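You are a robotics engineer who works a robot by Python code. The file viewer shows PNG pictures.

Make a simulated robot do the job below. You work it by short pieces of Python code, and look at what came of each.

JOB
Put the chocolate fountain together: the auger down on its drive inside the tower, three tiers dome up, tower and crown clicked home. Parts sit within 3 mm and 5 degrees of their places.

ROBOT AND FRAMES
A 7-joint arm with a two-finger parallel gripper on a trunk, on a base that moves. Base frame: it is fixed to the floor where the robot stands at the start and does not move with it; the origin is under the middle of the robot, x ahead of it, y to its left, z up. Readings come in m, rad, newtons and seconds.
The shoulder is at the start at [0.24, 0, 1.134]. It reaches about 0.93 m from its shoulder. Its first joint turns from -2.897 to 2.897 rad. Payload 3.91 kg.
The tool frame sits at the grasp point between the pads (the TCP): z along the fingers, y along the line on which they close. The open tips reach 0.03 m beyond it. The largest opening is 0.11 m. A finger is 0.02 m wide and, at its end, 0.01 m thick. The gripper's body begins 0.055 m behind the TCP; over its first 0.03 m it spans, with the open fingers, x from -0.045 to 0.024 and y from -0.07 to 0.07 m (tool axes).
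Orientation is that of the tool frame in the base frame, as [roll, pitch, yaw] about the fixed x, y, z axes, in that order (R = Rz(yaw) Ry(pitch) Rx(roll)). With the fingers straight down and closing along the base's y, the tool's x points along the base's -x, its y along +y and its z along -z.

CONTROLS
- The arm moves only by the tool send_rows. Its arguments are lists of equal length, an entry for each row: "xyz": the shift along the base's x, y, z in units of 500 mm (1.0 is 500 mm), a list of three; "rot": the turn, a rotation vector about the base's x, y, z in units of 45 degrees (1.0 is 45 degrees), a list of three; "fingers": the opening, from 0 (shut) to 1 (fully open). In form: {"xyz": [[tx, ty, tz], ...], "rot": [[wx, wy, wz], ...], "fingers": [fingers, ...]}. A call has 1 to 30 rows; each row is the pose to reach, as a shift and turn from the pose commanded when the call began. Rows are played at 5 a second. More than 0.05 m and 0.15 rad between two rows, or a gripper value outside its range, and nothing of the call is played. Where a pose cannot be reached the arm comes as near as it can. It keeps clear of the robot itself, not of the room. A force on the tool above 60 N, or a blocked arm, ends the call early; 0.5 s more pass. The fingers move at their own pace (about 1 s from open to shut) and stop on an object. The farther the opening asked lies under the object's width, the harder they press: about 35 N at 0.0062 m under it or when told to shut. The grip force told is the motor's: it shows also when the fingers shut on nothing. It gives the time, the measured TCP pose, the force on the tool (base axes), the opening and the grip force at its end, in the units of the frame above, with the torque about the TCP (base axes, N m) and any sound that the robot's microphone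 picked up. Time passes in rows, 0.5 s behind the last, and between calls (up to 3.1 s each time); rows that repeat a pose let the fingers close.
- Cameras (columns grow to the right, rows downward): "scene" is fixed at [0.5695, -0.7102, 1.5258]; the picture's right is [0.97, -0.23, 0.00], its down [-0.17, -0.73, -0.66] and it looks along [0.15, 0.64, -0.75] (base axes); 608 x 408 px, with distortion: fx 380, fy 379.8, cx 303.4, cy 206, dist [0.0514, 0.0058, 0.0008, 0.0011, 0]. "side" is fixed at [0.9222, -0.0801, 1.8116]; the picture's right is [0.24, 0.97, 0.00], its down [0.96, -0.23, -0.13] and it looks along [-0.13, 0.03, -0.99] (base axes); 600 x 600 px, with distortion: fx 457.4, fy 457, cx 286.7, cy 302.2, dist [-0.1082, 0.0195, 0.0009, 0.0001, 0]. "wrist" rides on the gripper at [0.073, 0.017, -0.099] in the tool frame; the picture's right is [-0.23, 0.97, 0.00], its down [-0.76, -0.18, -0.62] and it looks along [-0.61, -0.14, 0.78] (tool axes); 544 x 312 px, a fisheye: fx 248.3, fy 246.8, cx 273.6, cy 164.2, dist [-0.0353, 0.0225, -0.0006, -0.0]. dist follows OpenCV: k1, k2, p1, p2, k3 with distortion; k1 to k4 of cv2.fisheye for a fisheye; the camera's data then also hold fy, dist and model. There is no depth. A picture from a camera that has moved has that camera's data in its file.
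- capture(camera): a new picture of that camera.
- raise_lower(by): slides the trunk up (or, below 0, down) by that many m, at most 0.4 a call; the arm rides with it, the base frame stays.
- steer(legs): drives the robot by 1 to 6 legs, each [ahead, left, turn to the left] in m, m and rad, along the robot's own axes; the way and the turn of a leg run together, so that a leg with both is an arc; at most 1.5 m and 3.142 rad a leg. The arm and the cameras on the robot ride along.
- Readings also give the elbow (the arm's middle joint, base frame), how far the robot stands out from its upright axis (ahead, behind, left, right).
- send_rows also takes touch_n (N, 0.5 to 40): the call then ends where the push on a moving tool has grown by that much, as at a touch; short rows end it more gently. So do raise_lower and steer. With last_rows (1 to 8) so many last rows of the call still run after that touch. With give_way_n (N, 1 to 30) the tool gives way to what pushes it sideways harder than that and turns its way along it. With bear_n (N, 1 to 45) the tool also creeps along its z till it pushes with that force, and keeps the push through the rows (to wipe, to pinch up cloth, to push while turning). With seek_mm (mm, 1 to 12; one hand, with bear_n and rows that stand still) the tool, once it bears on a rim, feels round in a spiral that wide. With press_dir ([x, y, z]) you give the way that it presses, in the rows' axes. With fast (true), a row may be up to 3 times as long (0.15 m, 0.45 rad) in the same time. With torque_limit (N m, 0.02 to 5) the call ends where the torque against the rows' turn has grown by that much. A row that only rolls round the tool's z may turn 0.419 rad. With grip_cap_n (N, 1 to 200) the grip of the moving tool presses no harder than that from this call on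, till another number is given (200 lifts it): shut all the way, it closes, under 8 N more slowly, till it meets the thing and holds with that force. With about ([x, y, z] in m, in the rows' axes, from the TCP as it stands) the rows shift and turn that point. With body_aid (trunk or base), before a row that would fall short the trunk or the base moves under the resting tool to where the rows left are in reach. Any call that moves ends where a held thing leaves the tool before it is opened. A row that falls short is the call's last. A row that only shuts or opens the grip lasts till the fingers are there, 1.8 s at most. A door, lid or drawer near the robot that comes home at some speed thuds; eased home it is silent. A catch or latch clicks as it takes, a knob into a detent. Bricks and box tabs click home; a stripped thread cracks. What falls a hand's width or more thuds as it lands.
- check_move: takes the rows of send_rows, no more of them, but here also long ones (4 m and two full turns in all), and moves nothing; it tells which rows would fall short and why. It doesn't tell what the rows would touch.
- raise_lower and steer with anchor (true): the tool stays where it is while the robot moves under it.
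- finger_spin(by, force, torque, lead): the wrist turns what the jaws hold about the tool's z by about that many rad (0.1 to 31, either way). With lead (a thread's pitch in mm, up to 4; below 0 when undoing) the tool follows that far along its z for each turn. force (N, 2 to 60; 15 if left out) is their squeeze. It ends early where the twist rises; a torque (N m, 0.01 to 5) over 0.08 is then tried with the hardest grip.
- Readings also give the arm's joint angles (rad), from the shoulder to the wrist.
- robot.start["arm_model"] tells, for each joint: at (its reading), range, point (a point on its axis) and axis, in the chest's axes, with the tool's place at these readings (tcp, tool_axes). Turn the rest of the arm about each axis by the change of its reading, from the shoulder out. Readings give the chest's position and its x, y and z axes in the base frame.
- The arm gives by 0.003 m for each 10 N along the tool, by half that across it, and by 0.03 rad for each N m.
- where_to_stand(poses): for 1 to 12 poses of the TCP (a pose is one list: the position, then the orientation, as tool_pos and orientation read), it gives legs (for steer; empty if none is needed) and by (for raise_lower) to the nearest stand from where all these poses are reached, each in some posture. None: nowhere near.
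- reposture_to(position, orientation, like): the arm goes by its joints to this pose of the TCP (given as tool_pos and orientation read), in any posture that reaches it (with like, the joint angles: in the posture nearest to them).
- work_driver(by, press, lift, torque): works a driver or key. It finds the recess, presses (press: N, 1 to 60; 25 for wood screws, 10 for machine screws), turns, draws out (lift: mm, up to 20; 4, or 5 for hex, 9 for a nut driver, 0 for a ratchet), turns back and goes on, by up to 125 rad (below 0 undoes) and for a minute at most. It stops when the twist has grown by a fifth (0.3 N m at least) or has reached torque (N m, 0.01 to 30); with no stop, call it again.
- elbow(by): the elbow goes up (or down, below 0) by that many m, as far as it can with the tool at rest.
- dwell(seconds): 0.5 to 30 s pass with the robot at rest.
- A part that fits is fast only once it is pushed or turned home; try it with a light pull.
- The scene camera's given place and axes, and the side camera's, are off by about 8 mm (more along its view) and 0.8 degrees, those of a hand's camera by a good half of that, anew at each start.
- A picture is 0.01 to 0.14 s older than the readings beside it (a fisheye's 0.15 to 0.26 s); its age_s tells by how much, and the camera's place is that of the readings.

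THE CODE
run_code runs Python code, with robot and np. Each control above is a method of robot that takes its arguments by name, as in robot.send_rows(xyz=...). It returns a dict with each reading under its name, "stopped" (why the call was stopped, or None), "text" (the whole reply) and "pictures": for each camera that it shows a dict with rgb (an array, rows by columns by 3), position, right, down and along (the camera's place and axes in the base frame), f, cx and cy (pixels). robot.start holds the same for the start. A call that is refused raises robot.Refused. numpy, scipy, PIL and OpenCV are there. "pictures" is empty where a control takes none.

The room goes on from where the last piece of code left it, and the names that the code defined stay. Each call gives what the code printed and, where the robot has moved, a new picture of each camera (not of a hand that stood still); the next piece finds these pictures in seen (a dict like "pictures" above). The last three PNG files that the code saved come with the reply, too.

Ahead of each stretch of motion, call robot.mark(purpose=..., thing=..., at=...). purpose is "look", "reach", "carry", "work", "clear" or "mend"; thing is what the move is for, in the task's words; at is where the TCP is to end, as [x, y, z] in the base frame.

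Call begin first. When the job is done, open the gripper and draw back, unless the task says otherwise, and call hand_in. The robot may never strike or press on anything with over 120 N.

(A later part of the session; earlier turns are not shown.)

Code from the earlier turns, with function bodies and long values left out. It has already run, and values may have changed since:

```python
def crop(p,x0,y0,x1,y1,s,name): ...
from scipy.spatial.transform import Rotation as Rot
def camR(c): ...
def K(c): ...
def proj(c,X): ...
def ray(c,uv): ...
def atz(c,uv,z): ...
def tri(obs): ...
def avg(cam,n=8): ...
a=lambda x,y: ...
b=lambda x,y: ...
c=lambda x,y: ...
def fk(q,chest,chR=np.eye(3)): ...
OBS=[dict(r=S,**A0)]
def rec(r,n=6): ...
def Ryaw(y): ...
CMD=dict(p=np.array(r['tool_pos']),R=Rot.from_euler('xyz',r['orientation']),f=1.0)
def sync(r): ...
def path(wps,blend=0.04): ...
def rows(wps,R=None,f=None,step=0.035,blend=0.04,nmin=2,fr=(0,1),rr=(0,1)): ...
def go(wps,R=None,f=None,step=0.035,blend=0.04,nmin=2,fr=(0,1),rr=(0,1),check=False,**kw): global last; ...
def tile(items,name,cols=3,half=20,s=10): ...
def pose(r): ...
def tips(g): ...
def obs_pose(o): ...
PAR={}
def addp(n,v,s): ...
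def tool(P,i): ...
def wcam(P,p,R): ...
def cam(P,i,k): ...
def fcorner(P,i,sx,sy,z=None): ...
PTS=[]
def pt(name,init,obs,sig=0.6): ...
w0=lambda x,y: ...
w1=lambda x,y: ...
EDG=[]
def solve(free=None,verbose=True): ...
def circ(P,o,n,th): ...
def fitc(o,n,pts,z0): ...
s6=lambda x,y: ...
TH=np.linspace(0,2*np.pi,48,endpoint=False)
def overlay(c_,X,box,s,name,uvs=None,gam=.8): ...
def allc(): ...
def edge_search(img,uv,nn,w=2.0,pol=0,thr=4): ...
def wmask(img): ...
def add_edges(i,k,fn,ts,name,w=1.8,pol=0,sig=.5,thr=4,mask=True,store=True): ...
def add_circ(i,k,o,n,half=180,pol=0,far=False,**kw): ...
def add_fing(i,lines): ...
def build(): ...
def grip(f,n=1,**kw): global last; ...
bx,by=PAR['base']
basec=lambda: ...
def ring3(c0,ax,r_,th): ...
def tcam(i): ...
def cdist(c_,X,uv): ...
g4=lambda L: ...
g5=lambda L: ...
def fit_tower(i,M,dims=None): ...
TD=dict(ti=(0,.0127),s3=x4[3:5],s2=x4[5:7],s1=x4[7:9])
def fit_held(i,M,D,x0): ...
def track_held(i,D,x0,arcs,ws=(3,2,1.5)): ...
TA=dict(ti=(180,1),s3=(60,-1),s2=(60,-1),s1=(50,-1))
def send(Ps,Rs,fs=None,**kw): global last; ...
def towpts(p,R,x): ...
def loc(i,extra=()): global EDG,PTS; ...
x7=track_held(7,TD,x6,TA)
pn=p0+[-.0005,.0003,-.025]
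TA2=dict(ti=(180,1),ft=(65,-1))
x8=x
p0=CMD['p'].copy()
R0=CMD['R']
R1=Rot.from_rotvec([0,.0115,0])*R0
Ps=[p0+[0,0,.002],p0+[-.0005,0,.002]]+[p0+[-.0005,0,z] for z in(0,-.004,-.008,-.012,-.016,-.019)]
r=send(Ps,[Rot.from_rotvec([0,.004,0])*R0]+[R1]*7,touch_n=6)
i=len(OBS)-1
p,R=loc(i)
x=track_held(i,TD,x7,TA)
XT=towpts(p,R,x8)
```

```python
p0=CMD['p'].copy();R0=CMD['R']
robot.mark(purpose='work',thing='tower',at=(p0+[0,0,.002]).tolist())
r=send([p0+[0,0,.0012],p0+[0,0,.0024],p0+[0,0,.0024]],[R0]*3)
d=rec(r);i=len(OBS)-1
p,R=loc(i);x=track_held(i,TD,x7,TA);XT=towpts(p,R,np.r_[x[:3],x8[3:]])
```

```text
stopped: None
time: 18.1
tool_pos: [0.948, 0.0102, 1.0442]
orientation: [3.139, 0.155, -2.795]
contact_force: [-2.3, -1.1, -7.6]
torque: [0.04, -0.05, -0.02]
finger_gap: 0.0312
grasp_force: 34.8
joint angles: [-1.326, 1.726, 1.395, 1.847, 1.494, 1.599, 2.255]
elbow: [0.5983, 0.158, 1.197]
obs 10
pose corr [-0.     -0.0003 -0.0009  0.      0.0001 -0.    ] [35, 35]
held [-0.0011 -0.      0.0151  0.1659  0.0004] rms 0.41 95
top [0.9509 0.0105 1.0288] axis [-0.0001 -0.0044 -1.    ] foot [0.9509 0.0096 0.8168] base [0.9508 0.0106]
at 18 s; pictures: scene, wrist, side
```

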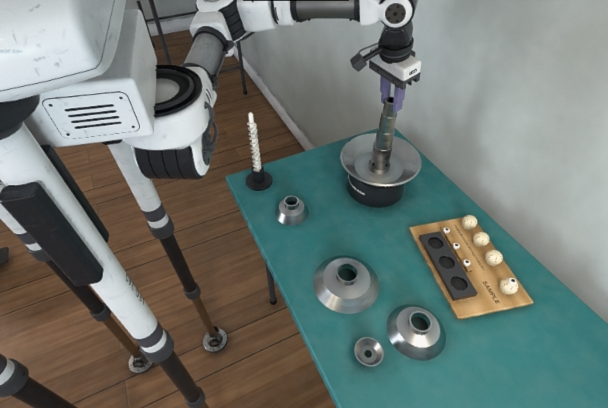

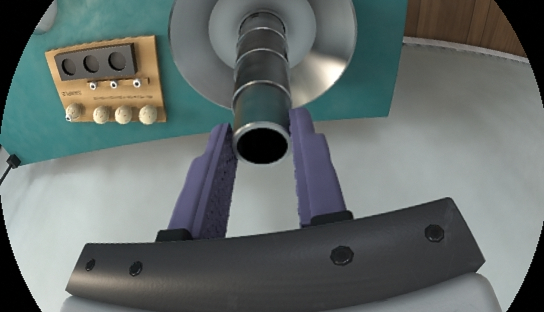

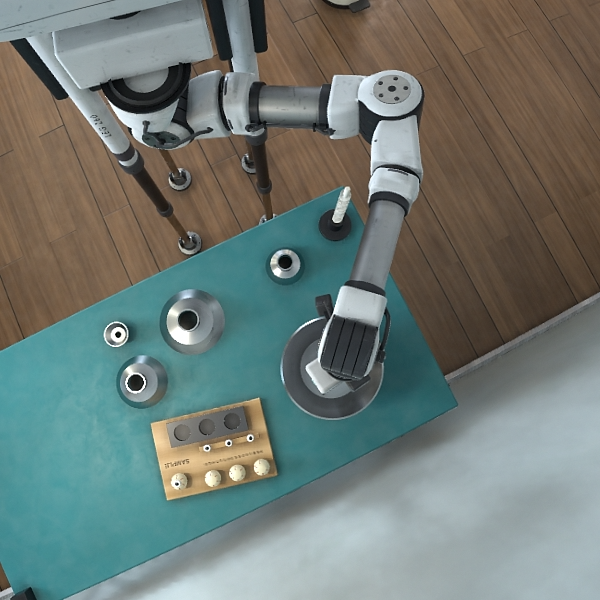

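```python
ax_,ay_=PAR['stand']
XA=np.vstack([ring3(np.array([ax_,ay_,z]),np.array([0,0,1.]),r_,TH[::2]) for z,r_ in[(.977,.005),(.95,.011),(.775,.016),(.741,.04)]])
overlay(cam(PAR,0,'scene'),XA,(230,100,290,200),12,'a.png')
overlay(cam(PAR,0,'side'),XA,(310,175,370,250),14,'b.png')
def chk(L):
    t=robot.check_move(xyz=[((np.array(p)-CMD['p'])/.5).tolist() for p,R in L],rot=[((R*CMD['R'].inv()).as_rotvec()/(np.pi/4)).tolist() for p,R in L],fingers=[.4]*len(L));print(t['text'])
for y in(.35,.5,.7,.9):
    Rr=Ryaw(y);print(y,end=' ')
    chk([([bx,by,1.09],Rr),([ax_,ay_,1.07],Rr),([ax_,ay_,.985],Rr),([ax_,ay_,1.08],Rr),([.75,.07,1.28],Rr),([bx,by,1.33],Rr),([bx,by,1.06],Rr)])
```

```text
0.35 would fall short: row 2, 3, 4, 5, 6, 7 (row 2: the arm would meet the robot's body; short by 0.062 m and 0.0 rad; another posture of the arm reaches the last pose; with body_aid the robot looks for a place from which the rows are in reach)
0.5 would fall short: row 2, 3, 4, 5, 6, 7 (row 2: the arm would meet the robot's body; short by 0.049 m and 0.0 rad; another posture of the arm reaches the last pose; with body_aid the robot looks for a place from which the rows are in reach)
0.7 would fall short: row 2, 3, 4, 5, 6, 7 (row 2: the arm would meet the robot's body; short by 0.045 m and 0.0 rad; another posture of the arm reaches the last pose; with body_aid the robot looks for a place from which the rows are in reach)
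0.9 would fall short: row 2, 3, 4, 5, 6, 7 (row 2: the arm would meet the robot's body; short by 0.045 m and 0.0 rad; another posture of the arm reaches the last pose; with body_aid the robot looks for a place from which the rows are in reach)
at 18 s; pictures: scene, wrist, side, a.png, b.png
```

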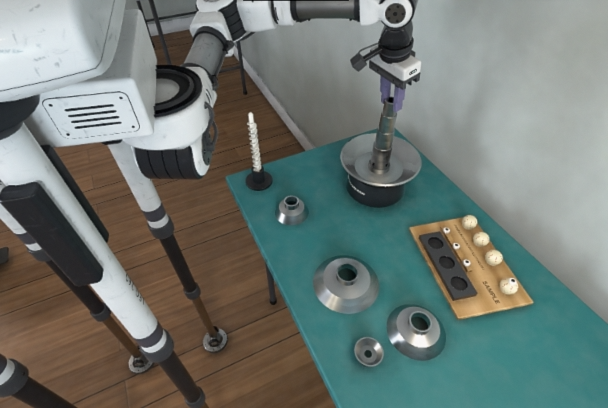

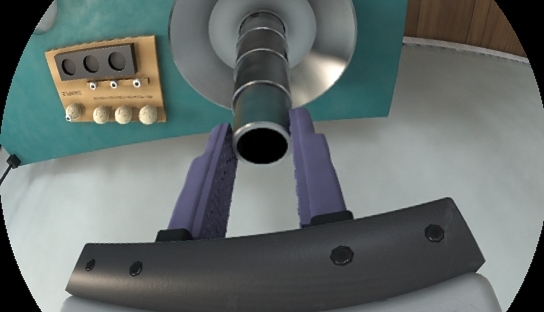

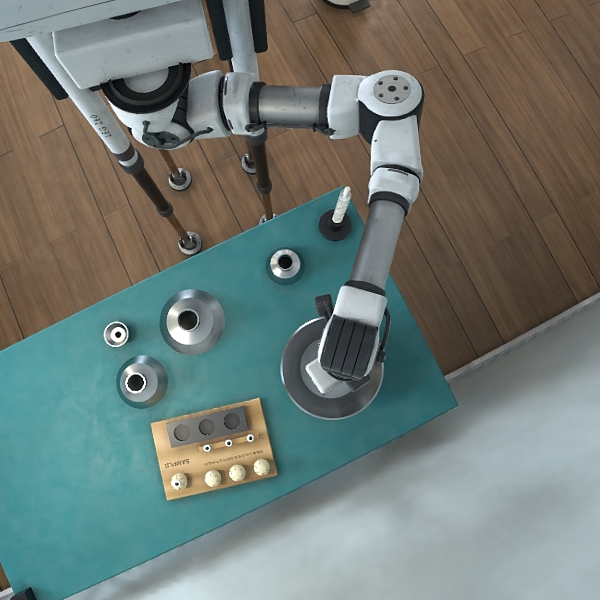

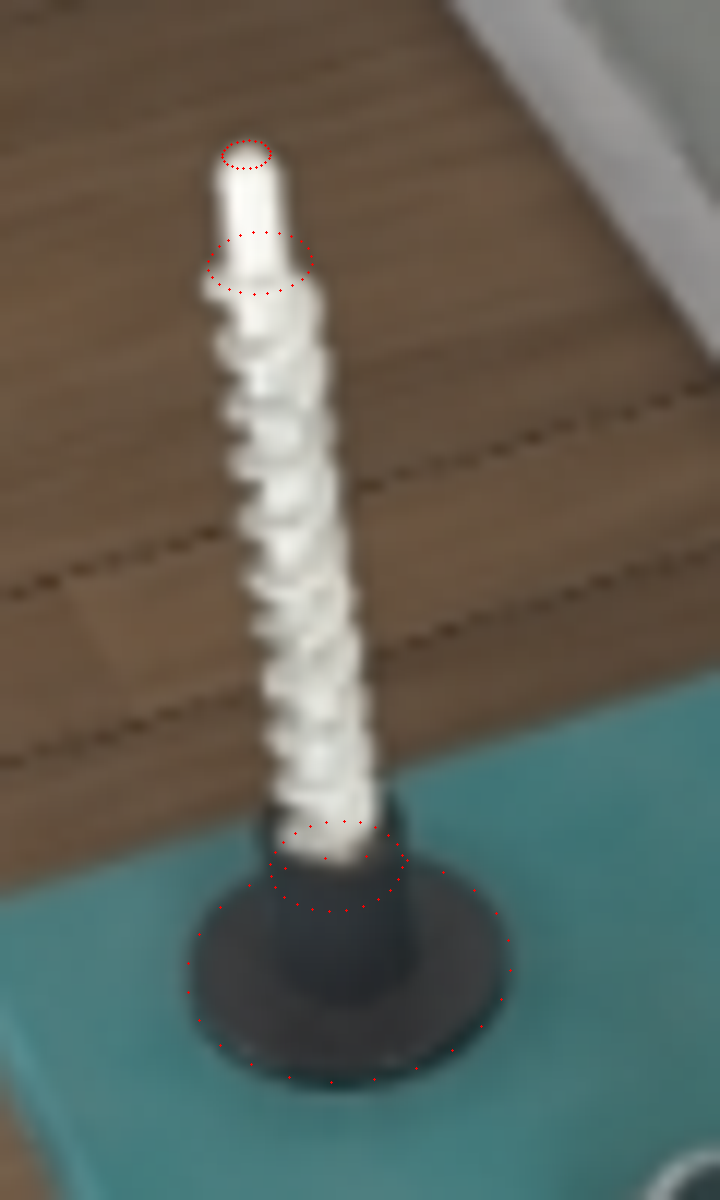

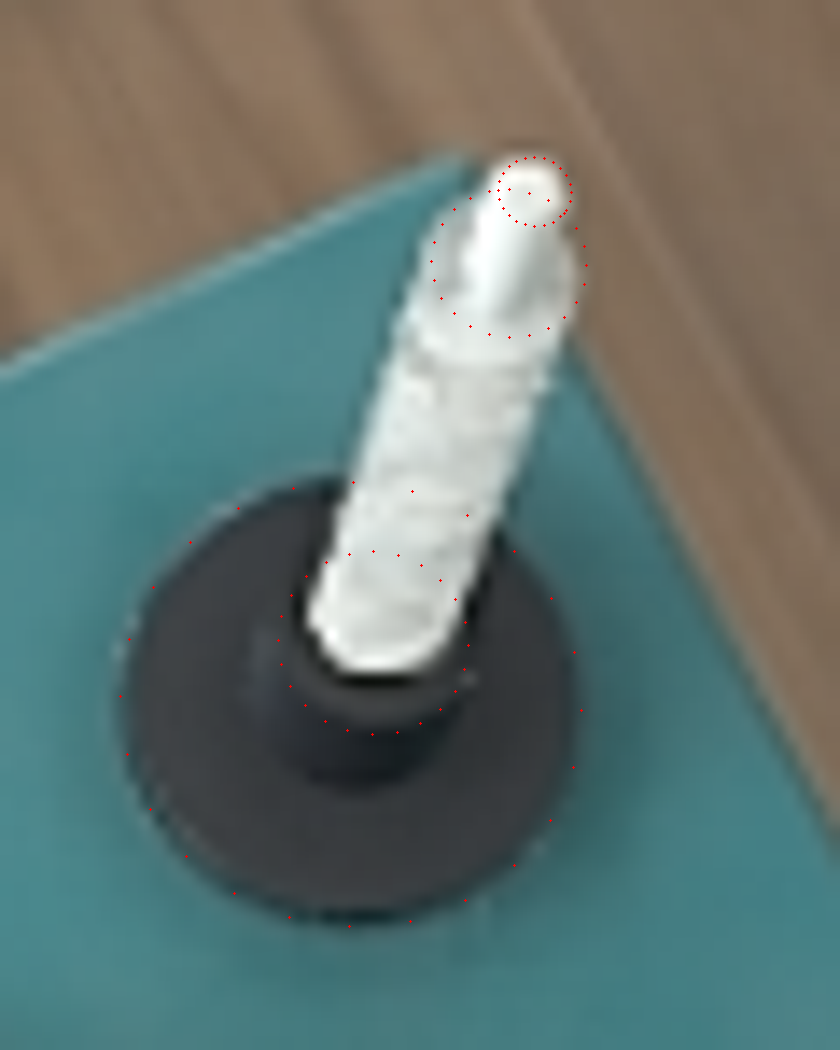

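```python
B0=np.array([.235,-.178,0])
def chk2(L,dx=0,dy=0,dh=0,dz=0):
    Q=Rot.from_rotvec([0,0,-dh])
    L2=[(Q.apply(np.array(p,float)-B0-[dx,dy,dz])+B0,Q*R) for p,R in L]
    t=robot.check_move(xyz=[((np.array(p)-CMD['p'])/.5).tolist() for p,R in L2],rot=[((R*CMD['R'].inv()).as_rotvec()/(np.pi/4)).tolist() for p,R in L2],fingers=[.4]*len(L));return t['text'][:150]
def augseq(Rr,zt=1.305): return [([bx,by,1.09],Rr),([ax_,ay_,1.07],Rr),([ax_,ay_,.98],Rr),([ax_,ay_,1.07],Rr),([.85,.04,zt],Rr),([bx,by,zt],Rr),([bx,by,1.06],Rr)]
def tseq(o,Rr): 
    x,y=PAR[o];return [([bx,by,1.11],Rr),([(x+bx)/2,(y+by)/2,1.1],Rr),([x,y,.87],Rr),([x,y,.78],Rr),([x,y,.87],Rr),([(x+bx)/2,(y+by)/2,1.15],Rr),([bx,by,1.16],Rr),([bx,by,.95],Rr)]
Rr=Ryaw(.5)
print('up here',chk2([([bx,by,1.305],Rr)]))
for o in('big','mid','small','crown'): print('here',o,chk2(tseq(o,Rr)))
for st in[(-.07,0,0),(-.1,0,0),(0,-.07,.3),(-.04,-.06,.25),(-.05,-.03,.215)]:
    print(st,'auger',chk2(augseq(Rr),*st));print('    small',chk2(tseq('small',Rr),*st))
```

```text
up here every row is in reach
here big every row is in reach
here mid every row is in reach
here small every row is in reach
here crown every row is in reach
(-0.07, 0, 0) auger would fall short: row 5, 6 (row 5: the arm would meet the robot's body; short by 0.067 m and 0.0 rad; another posture of the arm reaches the last pose
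    small every row is in reach
(-0.1, 0, 0) auger would fall short: row 6 (row 6: joint 2, 6 at its end (1 is at the shoulder); short by 0.082 m and 0.0 rad; another posture of the arm reaches the las
    small every row is in reach
(0, -0.07, 0.3) auger every row is in reach
    small every row is in reach
(-0.04, -0.06, 0.25) auger would fall short: row 6 (row 6: joint 2, 6 at its end (1 is at the shoulder); short by 0.023 m and 0.0 rad; another posture of the arm reaches the las
    small every row is in reach
(-0.05, -0.03, 0.215) auger would fall short: row 6 (row 6: joint 2, 6 at its end (1 is at the shoulder); short by 0.023 m and 0.0 rad; another posture of the arm reaches the las
    small every row is in reach
at 18 s; pictures: scene, wrist, side
```

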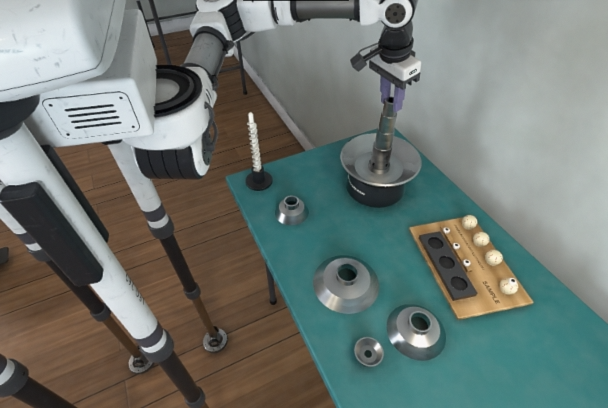

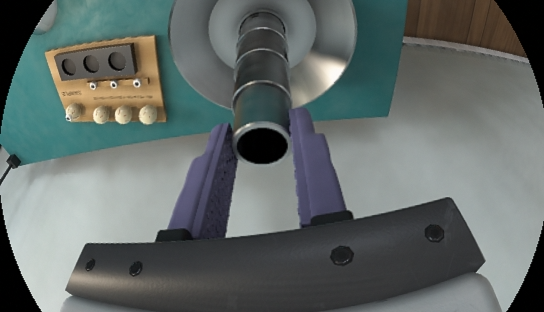

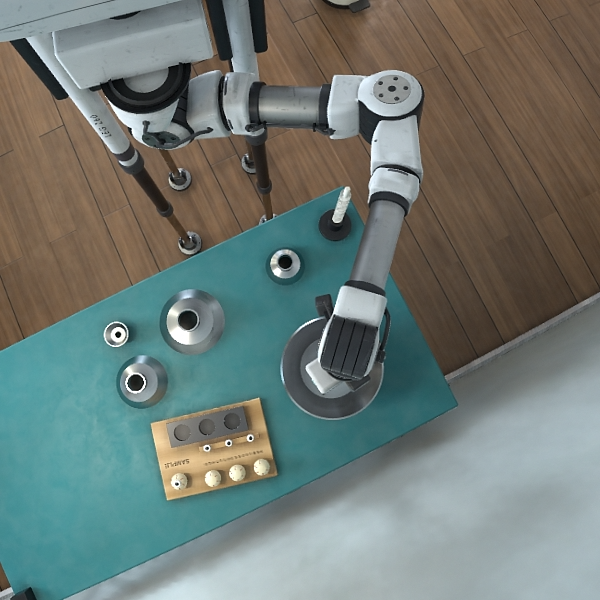

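```python
Rr=Ryaw(.5)
for z in(1.04,.99): print('here',z,chk2([([bx,by,1.09],Rr),([.8,.06,z],Rr),([ax_,ay_,z],Rr)]))
def augseq(Rr,zt=1.305): return [([bx,by,1.09],Rr),([ax_,ay_,1.05],Rr),([ax_,ay_,.98],Rr),([ax_,ay_,1.08],Rr),([.85,.04,zt],Rr),([bx,by,zt],Rr),([bx,by,1.06],Rr)]
for st in[(0,-.07,.3),(.015,-.09,.35),(.03,-.09,.35),(.03,-.11,.42),(.045,-.11,.42),(.015,-.11,.42),(.03,-.095,.42),(.03,-.125,.42),(.04,-.13,.5)]:
    print(st,'edge %.3f'%(.55-(.235+st[0])*.977-(-.178+st[1])*.214),chk2(augseq(Rr),*st)[:110],'||',chk2(augseq(Rr,1.335),*st)[:110])
for o in('big','mid','small','crown'): print(o,chk2(tseq(o,Rr),.03,-.11,.42))
```

```text
here 1.04 would fall short: row 3 (row 3: the arm would meet the robot's body; short by 0.045 m and 0.0 rad; another posture of the arm reaches the last pose; w
here 0.99 would fall short: row 3 (row 3: the arm would meet the robot's body; short by 0.056 m and 0.0 rad; another posture of the arm reaches the last pose; w
(0, -0.07, 0.3) edge 0.373 every row is in reach || would fall short: row 5, 6 (row 5: the arm would meet the robot's body; short by 0.069 m and 0.0 rad; another 
(0.015, -0.09, 0.35) edge 0.363 every row is in reach || would fall short: row 5, 6 (row 5: the arm would meet the robot's body; short by 0.062 m and 0.0 rad; another 
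(0.03, -0.09, 0.35) edge 0.348 every row is in reach || would fall short: row 5, 6 (row 5: the arm would meet the robot's body; short by 0.084 m and 0.0 rad; another 
(0.03, -0.11, 0.42) edge 0.353 every row is in reach || would fall short: row 5, 6 (row 5: joint 2, 6 at its end (1 is at the shoulder); short by 0.026 m and 0.0 rad;
(0.045, -0.11, 0.42) edge 0.338 every row is in reach || would fall short: row 5, 6 (row 5: the arm would meet the robot's body; short by 0.062 m and 0.0 rad; another 
(0.015, -0.11, 0.42) edge 0.367 every row is in reach || would fall short: row 5, 6 (row 5: joint 2, 6 at its end (1 is at the shoulder); short by 0.027 m and 0.017 ra
(0.03, -0.095, 0.42) edge 0.350 every row is in reach || would fall short: row 5, 6 (row 5: joint 2, 6 at its end (1 is at the shoulder); short by 0.026 m and 0.0 rad;
(0.03, -0.125, 0.42) edge 0.356 every row is in reach || would fall short: row 5, 6 (row 5: joint 2, 6 at its end (1 is at the shoulder); short by 0.027 m and 0.017 ra
(0.04, -0.13, 0.5) edge 0.347 every row is in reach || would fall short: row 5, 6 (row 5: joint 2, 6 at its end (1 is at the shoulder); short by 0.026 m and 0.0 rad;
big every row is in reach
mid every row is in reach
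small every row is in reach
crown every row is in reach
at 18 s; pictures: scene, wrist, side
```

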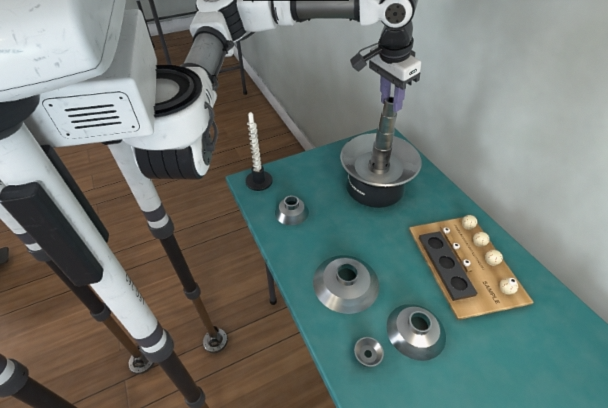

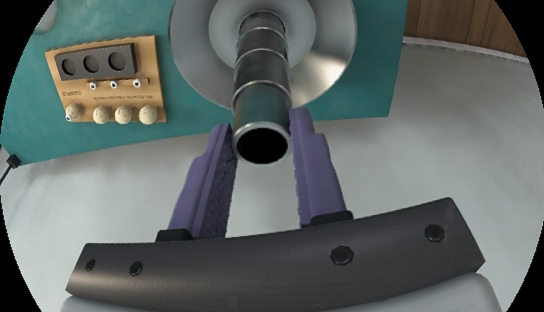

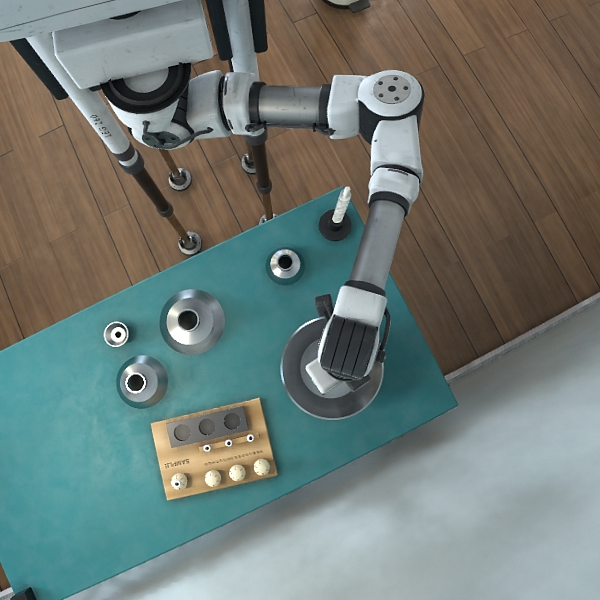

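```python
p0=CMD['p'].copy();R0=CMD['R']
robot.mark(purpose='clear',thing='tower',at=[float(p0[0]),float(p0[1]),1.087])
r=send([p0],[R0],[0.45])
r=go([[p0[0],p0[1],1.087]],R=Ryaw(.25),step=.02,rr=(.2,1))
d=rec(r);i=len(OBS)-1;I_TOW=i
if r['tool_pos'][2]>1.08 and r['finger_gap']>.045:
    robot.mark(purpose='reach',thing='auger',at=[float(ax_),float(ay_),.985])
    r=robot.steer(legs=[[0.003,-0.103,0.38]]);print(r['text']);sync(r);d=rec(r)
```

```text
stopped: None
time: 19.8
tool_pos: [0.9481, 0.0102, 1.0444]
orientation: [3.139, 0.155, -2.795]
contact_force: [0.2, 0.0, -0.1]
mean force: [-0.65, -0.21, -1.26]
torque: [0.0, 0.03, 0.01]
finger_gap: 0.0494
grasp_force: 0.0
joint angles: [-1.326, 1.726, 1.395, 1.847, 1.496, 1.599, 2.255]
elbow: [0.5972, 0.1534, 1.195]
stopped: None
time: 21.1
tool_pos: [0.9472, 0.0095, 1.0879]
orientation: [3.142, -0.001, -2.887]
contact_force: [1.3, 0.3, -0.3]
torque: [0.02, 0.01, -0.01]
finger_gap: 0.0494
grasp_force: 0.1
joint angles: [-1.251, 1.782, 1.353, 1.677, 1.332, 1.761, 2.41]
elbow: [0.6211, 0.1408, 1.2133]
joints allow a turn about the tool's z of: [0.524, -2.967]
trunk travel left (down, up): [-0.649, 0.034]
robot x, y, heading: [0.235, -0.1779, -0.011]
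stands out: [0.761, 0.34, 0.39, 0.34]
chest position: [0.3746, -0.179, 1.1342]
chest axes: [[1.0, -0.0045, -0.0001], [0.0045, 1.0, 0.0001], [0.0001, -0.0001, 1.0]]
obs 11
time: 22.8
tool_pos: [0.8493, 0.1584, 1.0875]
orientation: [-3.14, -0.003, -2.511]
contact_force: [0.4, 0.5, -0.5]
torque: [0.01, 0.01, 0.0]
finger_gap: 0.0494
grasp_force: 0.0
joint angles: [-1.251, 1.782, 1.353, 1.679, 1.332, 1.759, 2.41]
elbow: [0.4958, 0.1575, 1.2143]
trunk travel left (down, up): [-0.649, 0.034]
robot x, y, heading: [0.2569, -0.2768, 0.373]
stands out: [0.761, 0.34, 0.39, 0.34]
chest position: [0.3878, -0.2266, 1.1342]
chest axes: [[0.9322, 0.362, -0.0001], [-0.362, 0.9322, -0.0001], [0.0001, 0.0001, 1.0]]
obs 12
at 23 s; pictures: scene, wrist, side
```

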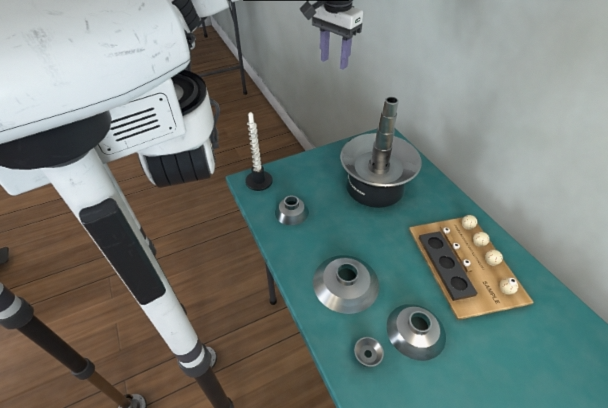

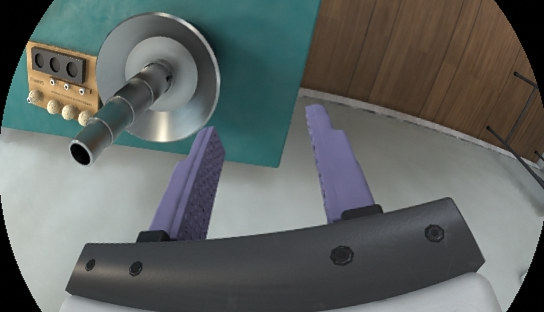

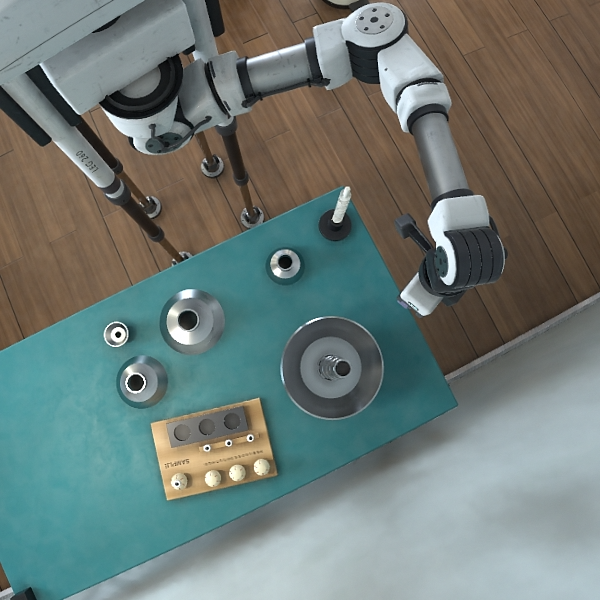

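```python
addp('top',PAR['base'],.01);addp('top.ti',[1.0287,.0127],[.01,.0002])
for i in(11,12): loc(i)
EB=list(EDG)
for it in range(2):
    EDG=list(EB)
    for i in(11,12):
        add_circ(i,'wrist','base','floor',100,w=1.5);add_circ(i,'wrist','base','rim',130,w=1.5,sig=.8);add_circ(i,'wrist','top','ti',pol=1,w=3 if it==0 else 1.5)
    add_circ(12,'scene','top','ti',pol=1,w=1.3);add_circ(12,'side','top','ti',pol=1,w=1.3)
    rs=solve([n for n in PAR if n not in('b1','base.so','tow.to','tow.s1','tow.s2','tow.s3') and n not in[f't{j}' for j in range(4,11)]],False)
for n in('wrist','base','top','top.ti','base.floor','base.si','stand','stand.rim','big','mid','small','crown','big.rim','t11','t12'): print(n,PAR[n])
ax_,ay_=PAR['stand']+[0,-.0006];bx,by=PAR['top']
YA=.63;Rr=Ryaw(YA)
chk([([ax_,ay_,1.05],Rr),([ax_,ay_,.98],Rr),([ax_,ay_,1.08],Rr),([.85,.04,1.3],Rr),([bx,by,1.3],Rr),([bx,by,1.06],Rr)])
t=go([[ax_,ay_,1.055],[ax_,ay_,1.018]],R=Rr,f=.33,check=True)
if 'every row' in t['text']:
    r=go([[ax_,ay_,1.055],[ax_,ay_,1.018]],R=Rr,f=.33);d=rec(r);i=len(OBS)-1
    XA=np.vstack([ring3(np.array([ax_,ay_,z]),np.array([0,0,1.]),r_,TH[::2]) for z,r_ in[(.977,.005),(.945,.011),(.741,.04)]])
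    overlay(cam(PAR,i,'wrist'),XA,(190,0,350,170),7,'a.png')
```

```text
pose corr [ 0.0011  0.0013 -0.0017  0.0014 -0.0009  0.    ] [58, 35]
pose corr [0.0002 0.001  0.0001 0.0012 0.0001 0.0004] [44, 61]
wrist [-0.006   0.0046  0.0117 -0.0013 -0.0071 -0.0019]
base [0.9509 0.0101]
top [0.9514 0.0101]
top.ti [1.0296 0.0126]
base.floor [0.8181 0.0659]
base.si [0.8325 0.0268]
stand [0.6254 0.1119]
stand.rim [0.7414 0.0402]
big [ 0.7736 -0.2747]
mid [ 0.8842 -0.42  ]
small [ 0.6948 -0.029 ]
crown [ 0.7642 -0.4485]
big.rim [0.738  0.0779]
t11 [ 0.0004  0.0005 -0.0016  0.002  -0.002   0.    ]
t12 [-0.0001  0.0008  0.0009 -0.0007  0.0002  0.0002]
every row is in reach
every row is in reach
stopped: None
time: 25.4
tool_pos: [0.6274, 0.1108, 1.0179]
orientation: [3.141, 0.0, -2.511]
contact_force: [0.1, 0.4, -0.2]
torque: [-0.01, 0.02, -0.02]
finger_gap: 0.0352
grasp_force: 0.0
joint angles: [-1.923, 1.679, 1.335, 2.33, 1.33, 1.667, 2.452]
elbow: [0.2688, 0.0975, 1.181]
joints allow a turn about the tool's z of: [0.524, -2.269]
trunk travel left (down, up): [-0.649, 0.034]
robot x, y, heading: [0.2569, -0.277, 0.373]
stands out: [0.536, 0.34, 0.416, 0.34]
chest position: [0.3877, -0.2268, 1.1338]
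chest axes: [[0.9321, 0.3623, 0.0001], [-0.3623, 0.9321, 0.0], [-0.0001, 0.0, 1.0]]
obs 13
at 25 s; pictures: scene, wrist, side, a.png
```

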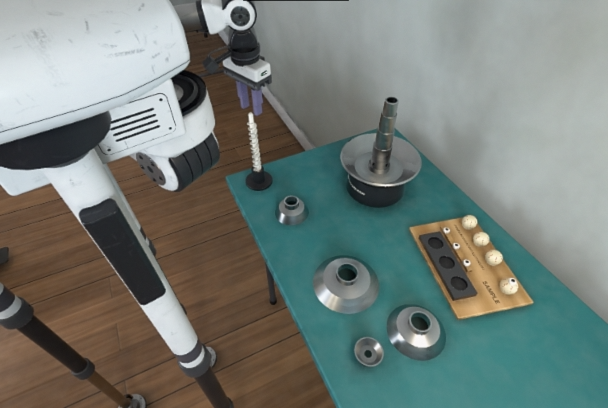

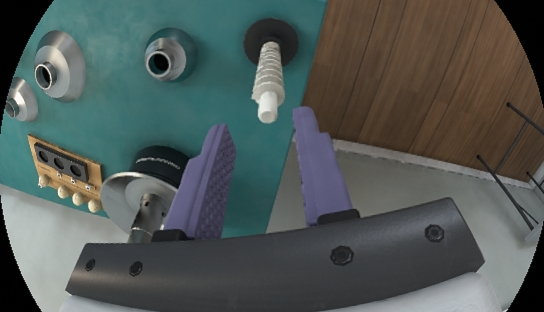

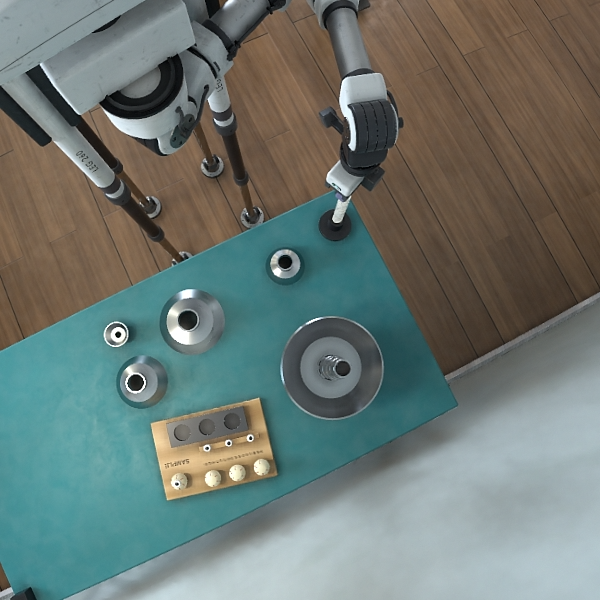

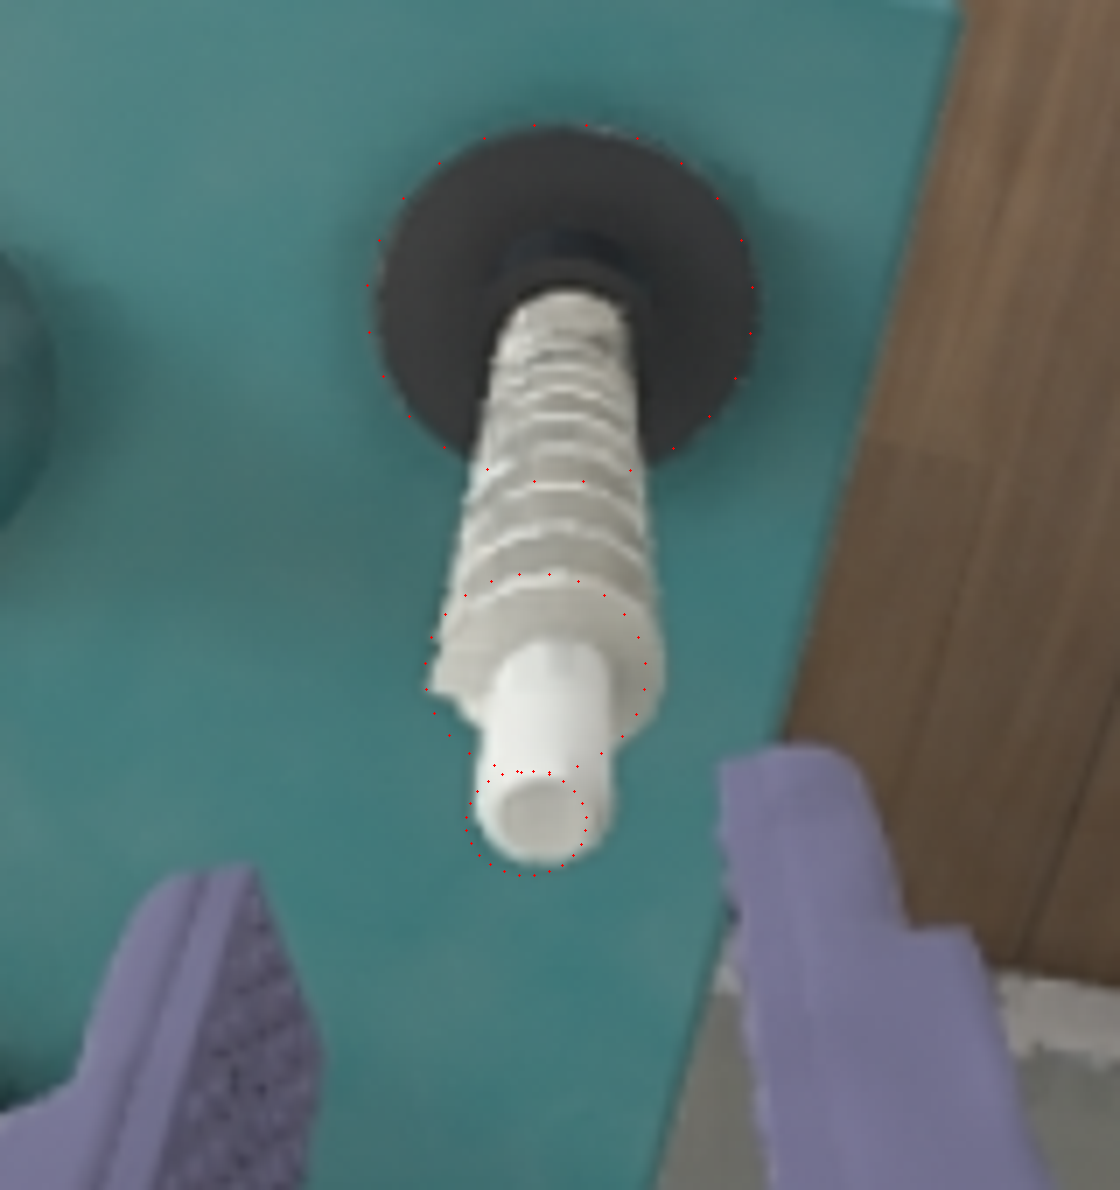

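```python
def loc2(i,feats):
    global PTS,EDG
    sP,sE=PTS,EDG;PTS=[]
    for w in(2.8,1.5):
        EDG=[]
        for o,n,hf,pol in feats: add_circ(i,'wrist',o,n,hf,pol,w=w)
        rs=solve([f't{i}'],False)
    e=EDG;PTS,EDG=sP,sE;print('pose corr',PAR[f't{i}'],[(len(x),round(float(np.std(x)*.5),2)) for x in rs]);return tool(PAR,i),e
(p,R),e=loc2(13,[('stand','rim',140,1),('small','rim',110,0),('small','sh',130,0),('small','ti',180,1),('big','rim',100,0),('big','sh',110,0),('big','ti',180,1)])
EDG+=e
rs=solve([n for n in PAR if n not in('b1','base.so','tow.to','tow.s1','tow.s2','tow.s3') and n not in[f't{j}' for j in range(4,11)]],False)
for n in('wrist','base','top','top.ti','stand','big','small','t13'): print(n,PAR[n])
p,R=tool(PAR,13)
Xa,e=tri([(cam(PAR,13,'wrist'),(190+545/7-.5,818/7-.5))]*6+[(cam(PAR,0,'side'),(310+527/14-.5,175+192/14-.5)),(cam(PAR,0,'scene'),(230+248/12-.5,100+157/12-.5))])
print(Xa,e[5:],'tool',p,'in tool',R.inv().apply(Xa-p),'cmd',CMD['p'])
XA=np.vstack([ring3(np.r_[Xa[:2],Xa[2]-h],np.array([0,0,1.]),r_,TH[::2]) for h,r_ in[(0,.004),(.004,.006),(.03,.006),(.03,.0115)]])
overlay(cam(PAR,13,'wrist'),XA,(230,60,310,140),12,'a.png')
```

```text
pose corr [ 0.0003 -0.0007 -0.0003  0.0005  0.0005  0.0015] [(31, 0.4), (21, 0.13), (22, 0.31), (15, 0.17), (26, 0.21), (20, 0.11), (13, 0.13)]
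wrist [-0.006   0.0046  0.0117 -0.0013 -0.0068 -0.0018]
base [0.9508 0.01  ]
top [0.9513 0.0101]
top.ti [1.0296 0.0126]
stand [0.6253 0.1125]
big [ 0.7733 -0.2748]
small [ 0.6946 -0.0289]
t13 [ 0.0002 -0.0002 -0.0003  0.0001  0.0002  0.0007]
[0.6248 0.1123 0.9763] [array([-0.2,  0.1]), array([ 0.4, -0.1]), array([-0.2,  0.2])] tool [0.6281 0.111  1.0176] in tool [0.0019 0.003  0.0413] cmd [0.6254 0.1113 1.018 ]
at 25 s; pictures: a.png
```

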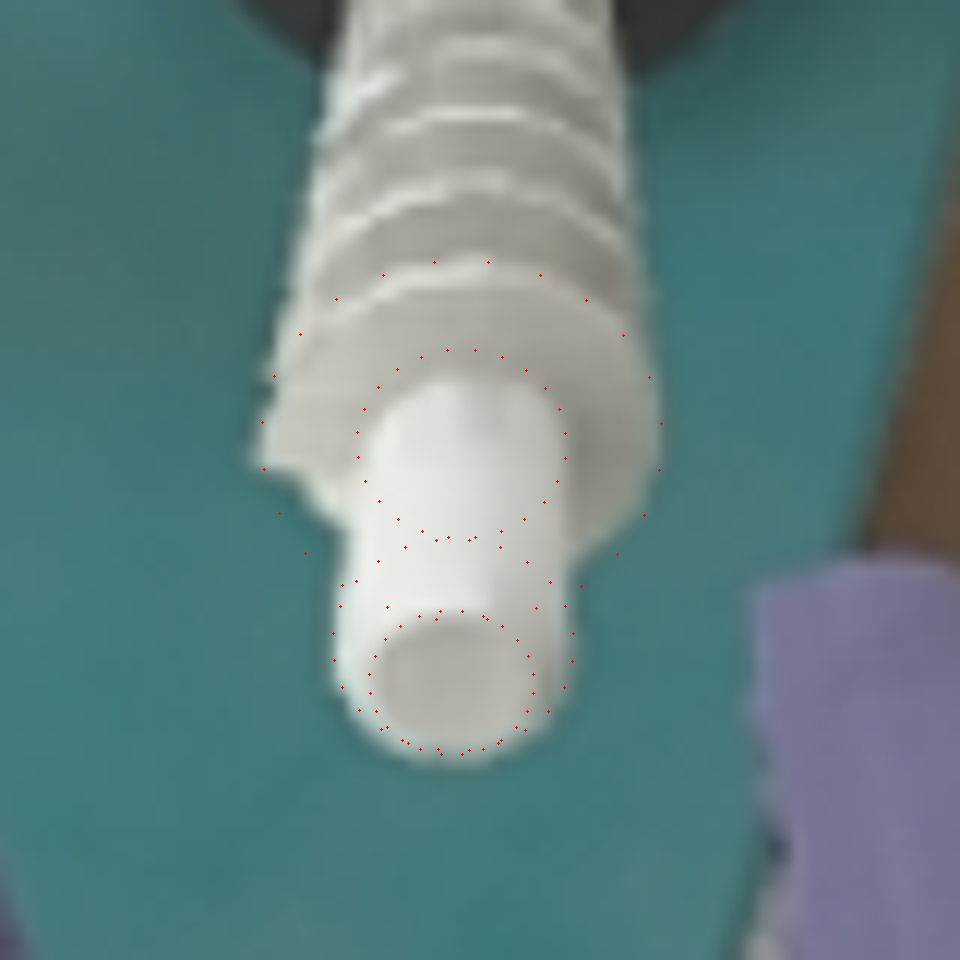

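```python
CMD['p']=p.copy();CMD['R']=R
pg=Xa+[0,0,.0098]
robot.mark(purpose='reach',thing='auger',at=pg.tolist())
Rr=Ryaw(YA)
r=send([np.r_[pg[:2],z] for z in(1.011,.999,.99,pg[2])],[Rr]*4,[.3,.27,.24,.22])
r=send([pg],[Rr],[0.0]);d=rec(r);i=len(OBS)-1
(p,R),e=loc2(i,[('stand','rim',140,1),('small','rim',110,0),('small','sh',130,0),('small','ti',180,1),('big','rim',100,0),('big','sh',110,0),('big','ti',180,1)])
print(p,R.inv().apply(Xa-p),R.inv().apply([0,0,-1]))
overlay(cam(PAR,i,'wrist'),XA,(190,0,350,190),6,'a.png')
```

```text
stopped: None
time: 27.0
tool_pos: [0.6227, 0.1122, 0.9862]
orientation: [-3.141, -0.002, -2.511]
contact_force: [0.3, -0.9, -0.6]
torque: [0.01, -0.01, -0.01]
finger_gap: 0.0232
grasp_force: 0.2
joint angles: [-1.943, 1.639, 1.414, 2.354, 1.41, 1.634, 2.461]
elbow: [0.2659, 0.0957, 1.1658]
stopped: None
time: 27.6
tool_pos: [0.6227, 0.1121, 0.9861]
orientation: [-3.141, -0.002, -2.511]
contact_force: [0.5, -1.3, -0.1]
mean force: [0.08, 0.11, -0.11]
torque: [0.02, 0.01, 0.0]
finger_gap: 0.0101
grasp_force: 35.4
joint angles: [-1.943, 1.639, 1.414, 2.354, 1.41, 1.634, 2.461]
elbow: [0.2659, 0.0957, 1.1658]
obs 14
pose corr [-0.0002 -0.0002 -0.     -0.      0.0004  0.0006] [(34, 0.5), (21, 0.23), (23, 0.27), (16, 0.07), (23, 0.19), (18, 0.13), (14, 0.19)]
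[0.623  0.112  0.9868] [-0.0016 -0.0008  0.0105] [-0.0016 -0.0004  1.    ]
at 28 s; pictures: scene, wrist, side, a.png
```

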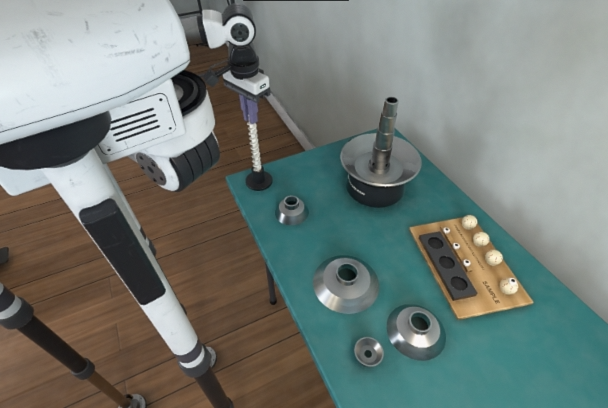

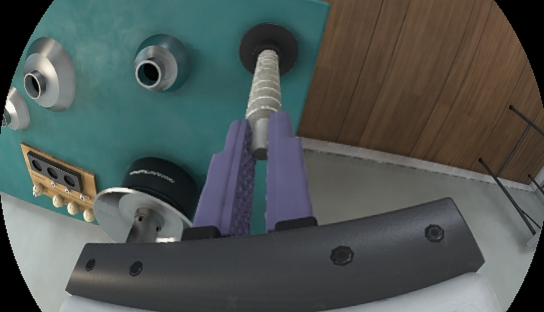

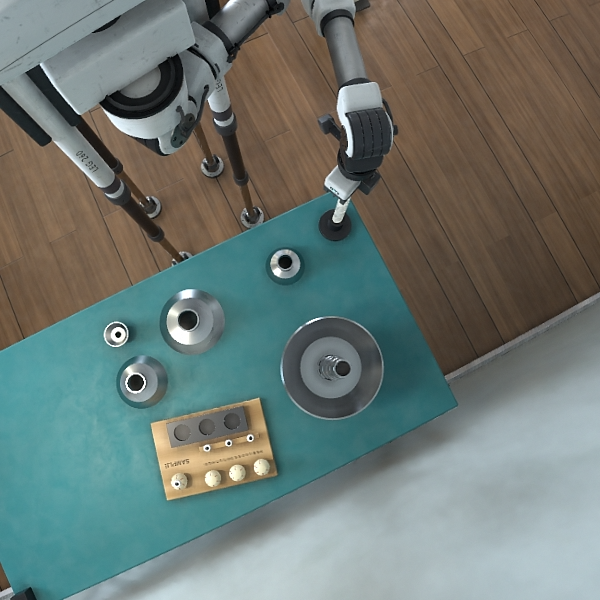

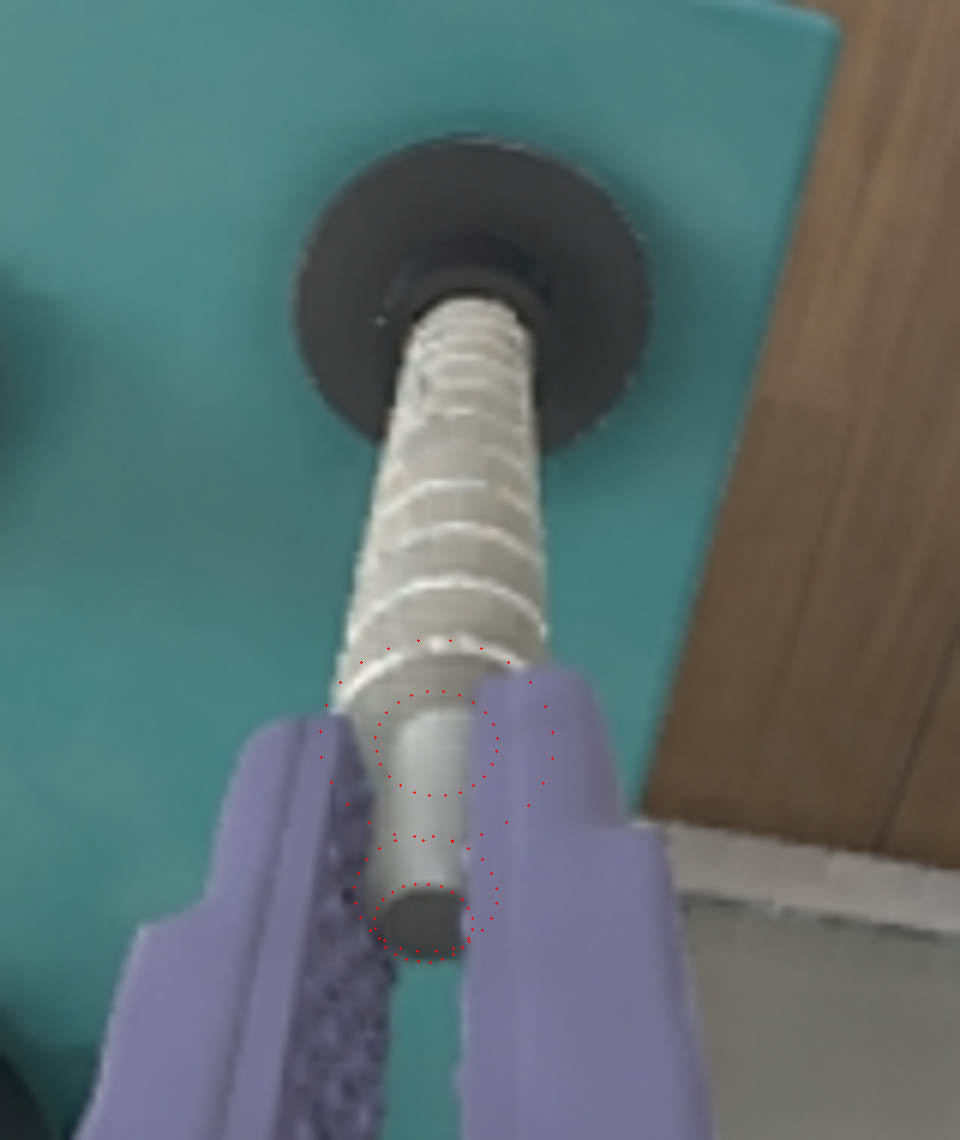

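```python
robot.mark(purpose='carry',thing='auger',at=[float(bx),float(by),1.064])
p0=CMD['p'].copy()
wp=[[p0[0],p0[1],1.10],[.86,.035,1.292],[bx-.04,by+.012,1.295]]
t=go(wp,step=.021,blend=[.045,.04],check=True)
if 'every row' in t['text']:
    r=go(wp,step=.021,blend=[.045,.04]);d=rec(r);i=len(OBS)-1
    p,R=tool(PAR,i)
    def augpts(p,R,x,L=.236):
        ax=R.apply(np.r_[x[3:5],1]);ax/=np.linalg.norm(ax);top=p+R.apply(x[:3]);print('top',top,'axis',ax,'foot',top+ax*L,'mouth',PAR['top'])
        return np.vstack([ring3(top+ax*h,ax,r_,TH[::2]) for h,r_ in[(0,.004),(.03,.0115),(.13,.0115),(L,.0115)]])
    xa=np.array([-.0016,0,.0105,-.0016,0]);XA=augpts(p,R,xa)
    overlay(cam(PAR,i,'wrist'),XA,(190,0,350,190),6,'a.png',proj(cam(PAR,i,'wrist'),circ(PAR,'top','ti',TH)))
    overlay(cam(PAR,i,'scene'),XA,(350,0,430,120),10,'b.png')
```

```text
every row is in reach
stopped: None
time: 33.1
tool_pos: [0.9088, 0.0224, 1.2941]
orientation: [-3.141, -0.002, -2.511]
contact_force: [0.6, 0.6, -0.7]
torque: [0.05, -0.06, 0.02]
finger_gap: 0.0101
grasp_force: 34.9
joint angles: [-0.932, 2.154, 1.225, 1.365, 1.021, 1.972, 2.231]
elbow: [0.5896, 0.0849, 1.3431]
joints allow a turn about the tool's z of: [0.698, -5.236]
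trunk travel left (down, up): [-0.649, 0.034]
robot x, y, heading: [0.2569, -0.277, 0.373]
stands out: [0.769, 0.34, 0.34, 0.34]
chest position: [0.3874, -0.2288, 1.1329]
chest axes: [[0.9321, 0.3623, -0.0001], [-0.3623, 0.9321, 0.0], [0.0001, 0.0001, 1.0]]
obs 15
top [0.9111 0.0228 1.2836] axis [ 0.0013  0.0003 -1.    ] foot [0.9114 0.0228 1.0476] mouth [0.9513 0.0101]
at 33 s; pictures: scene, wrist, side, a.png, b.png
```

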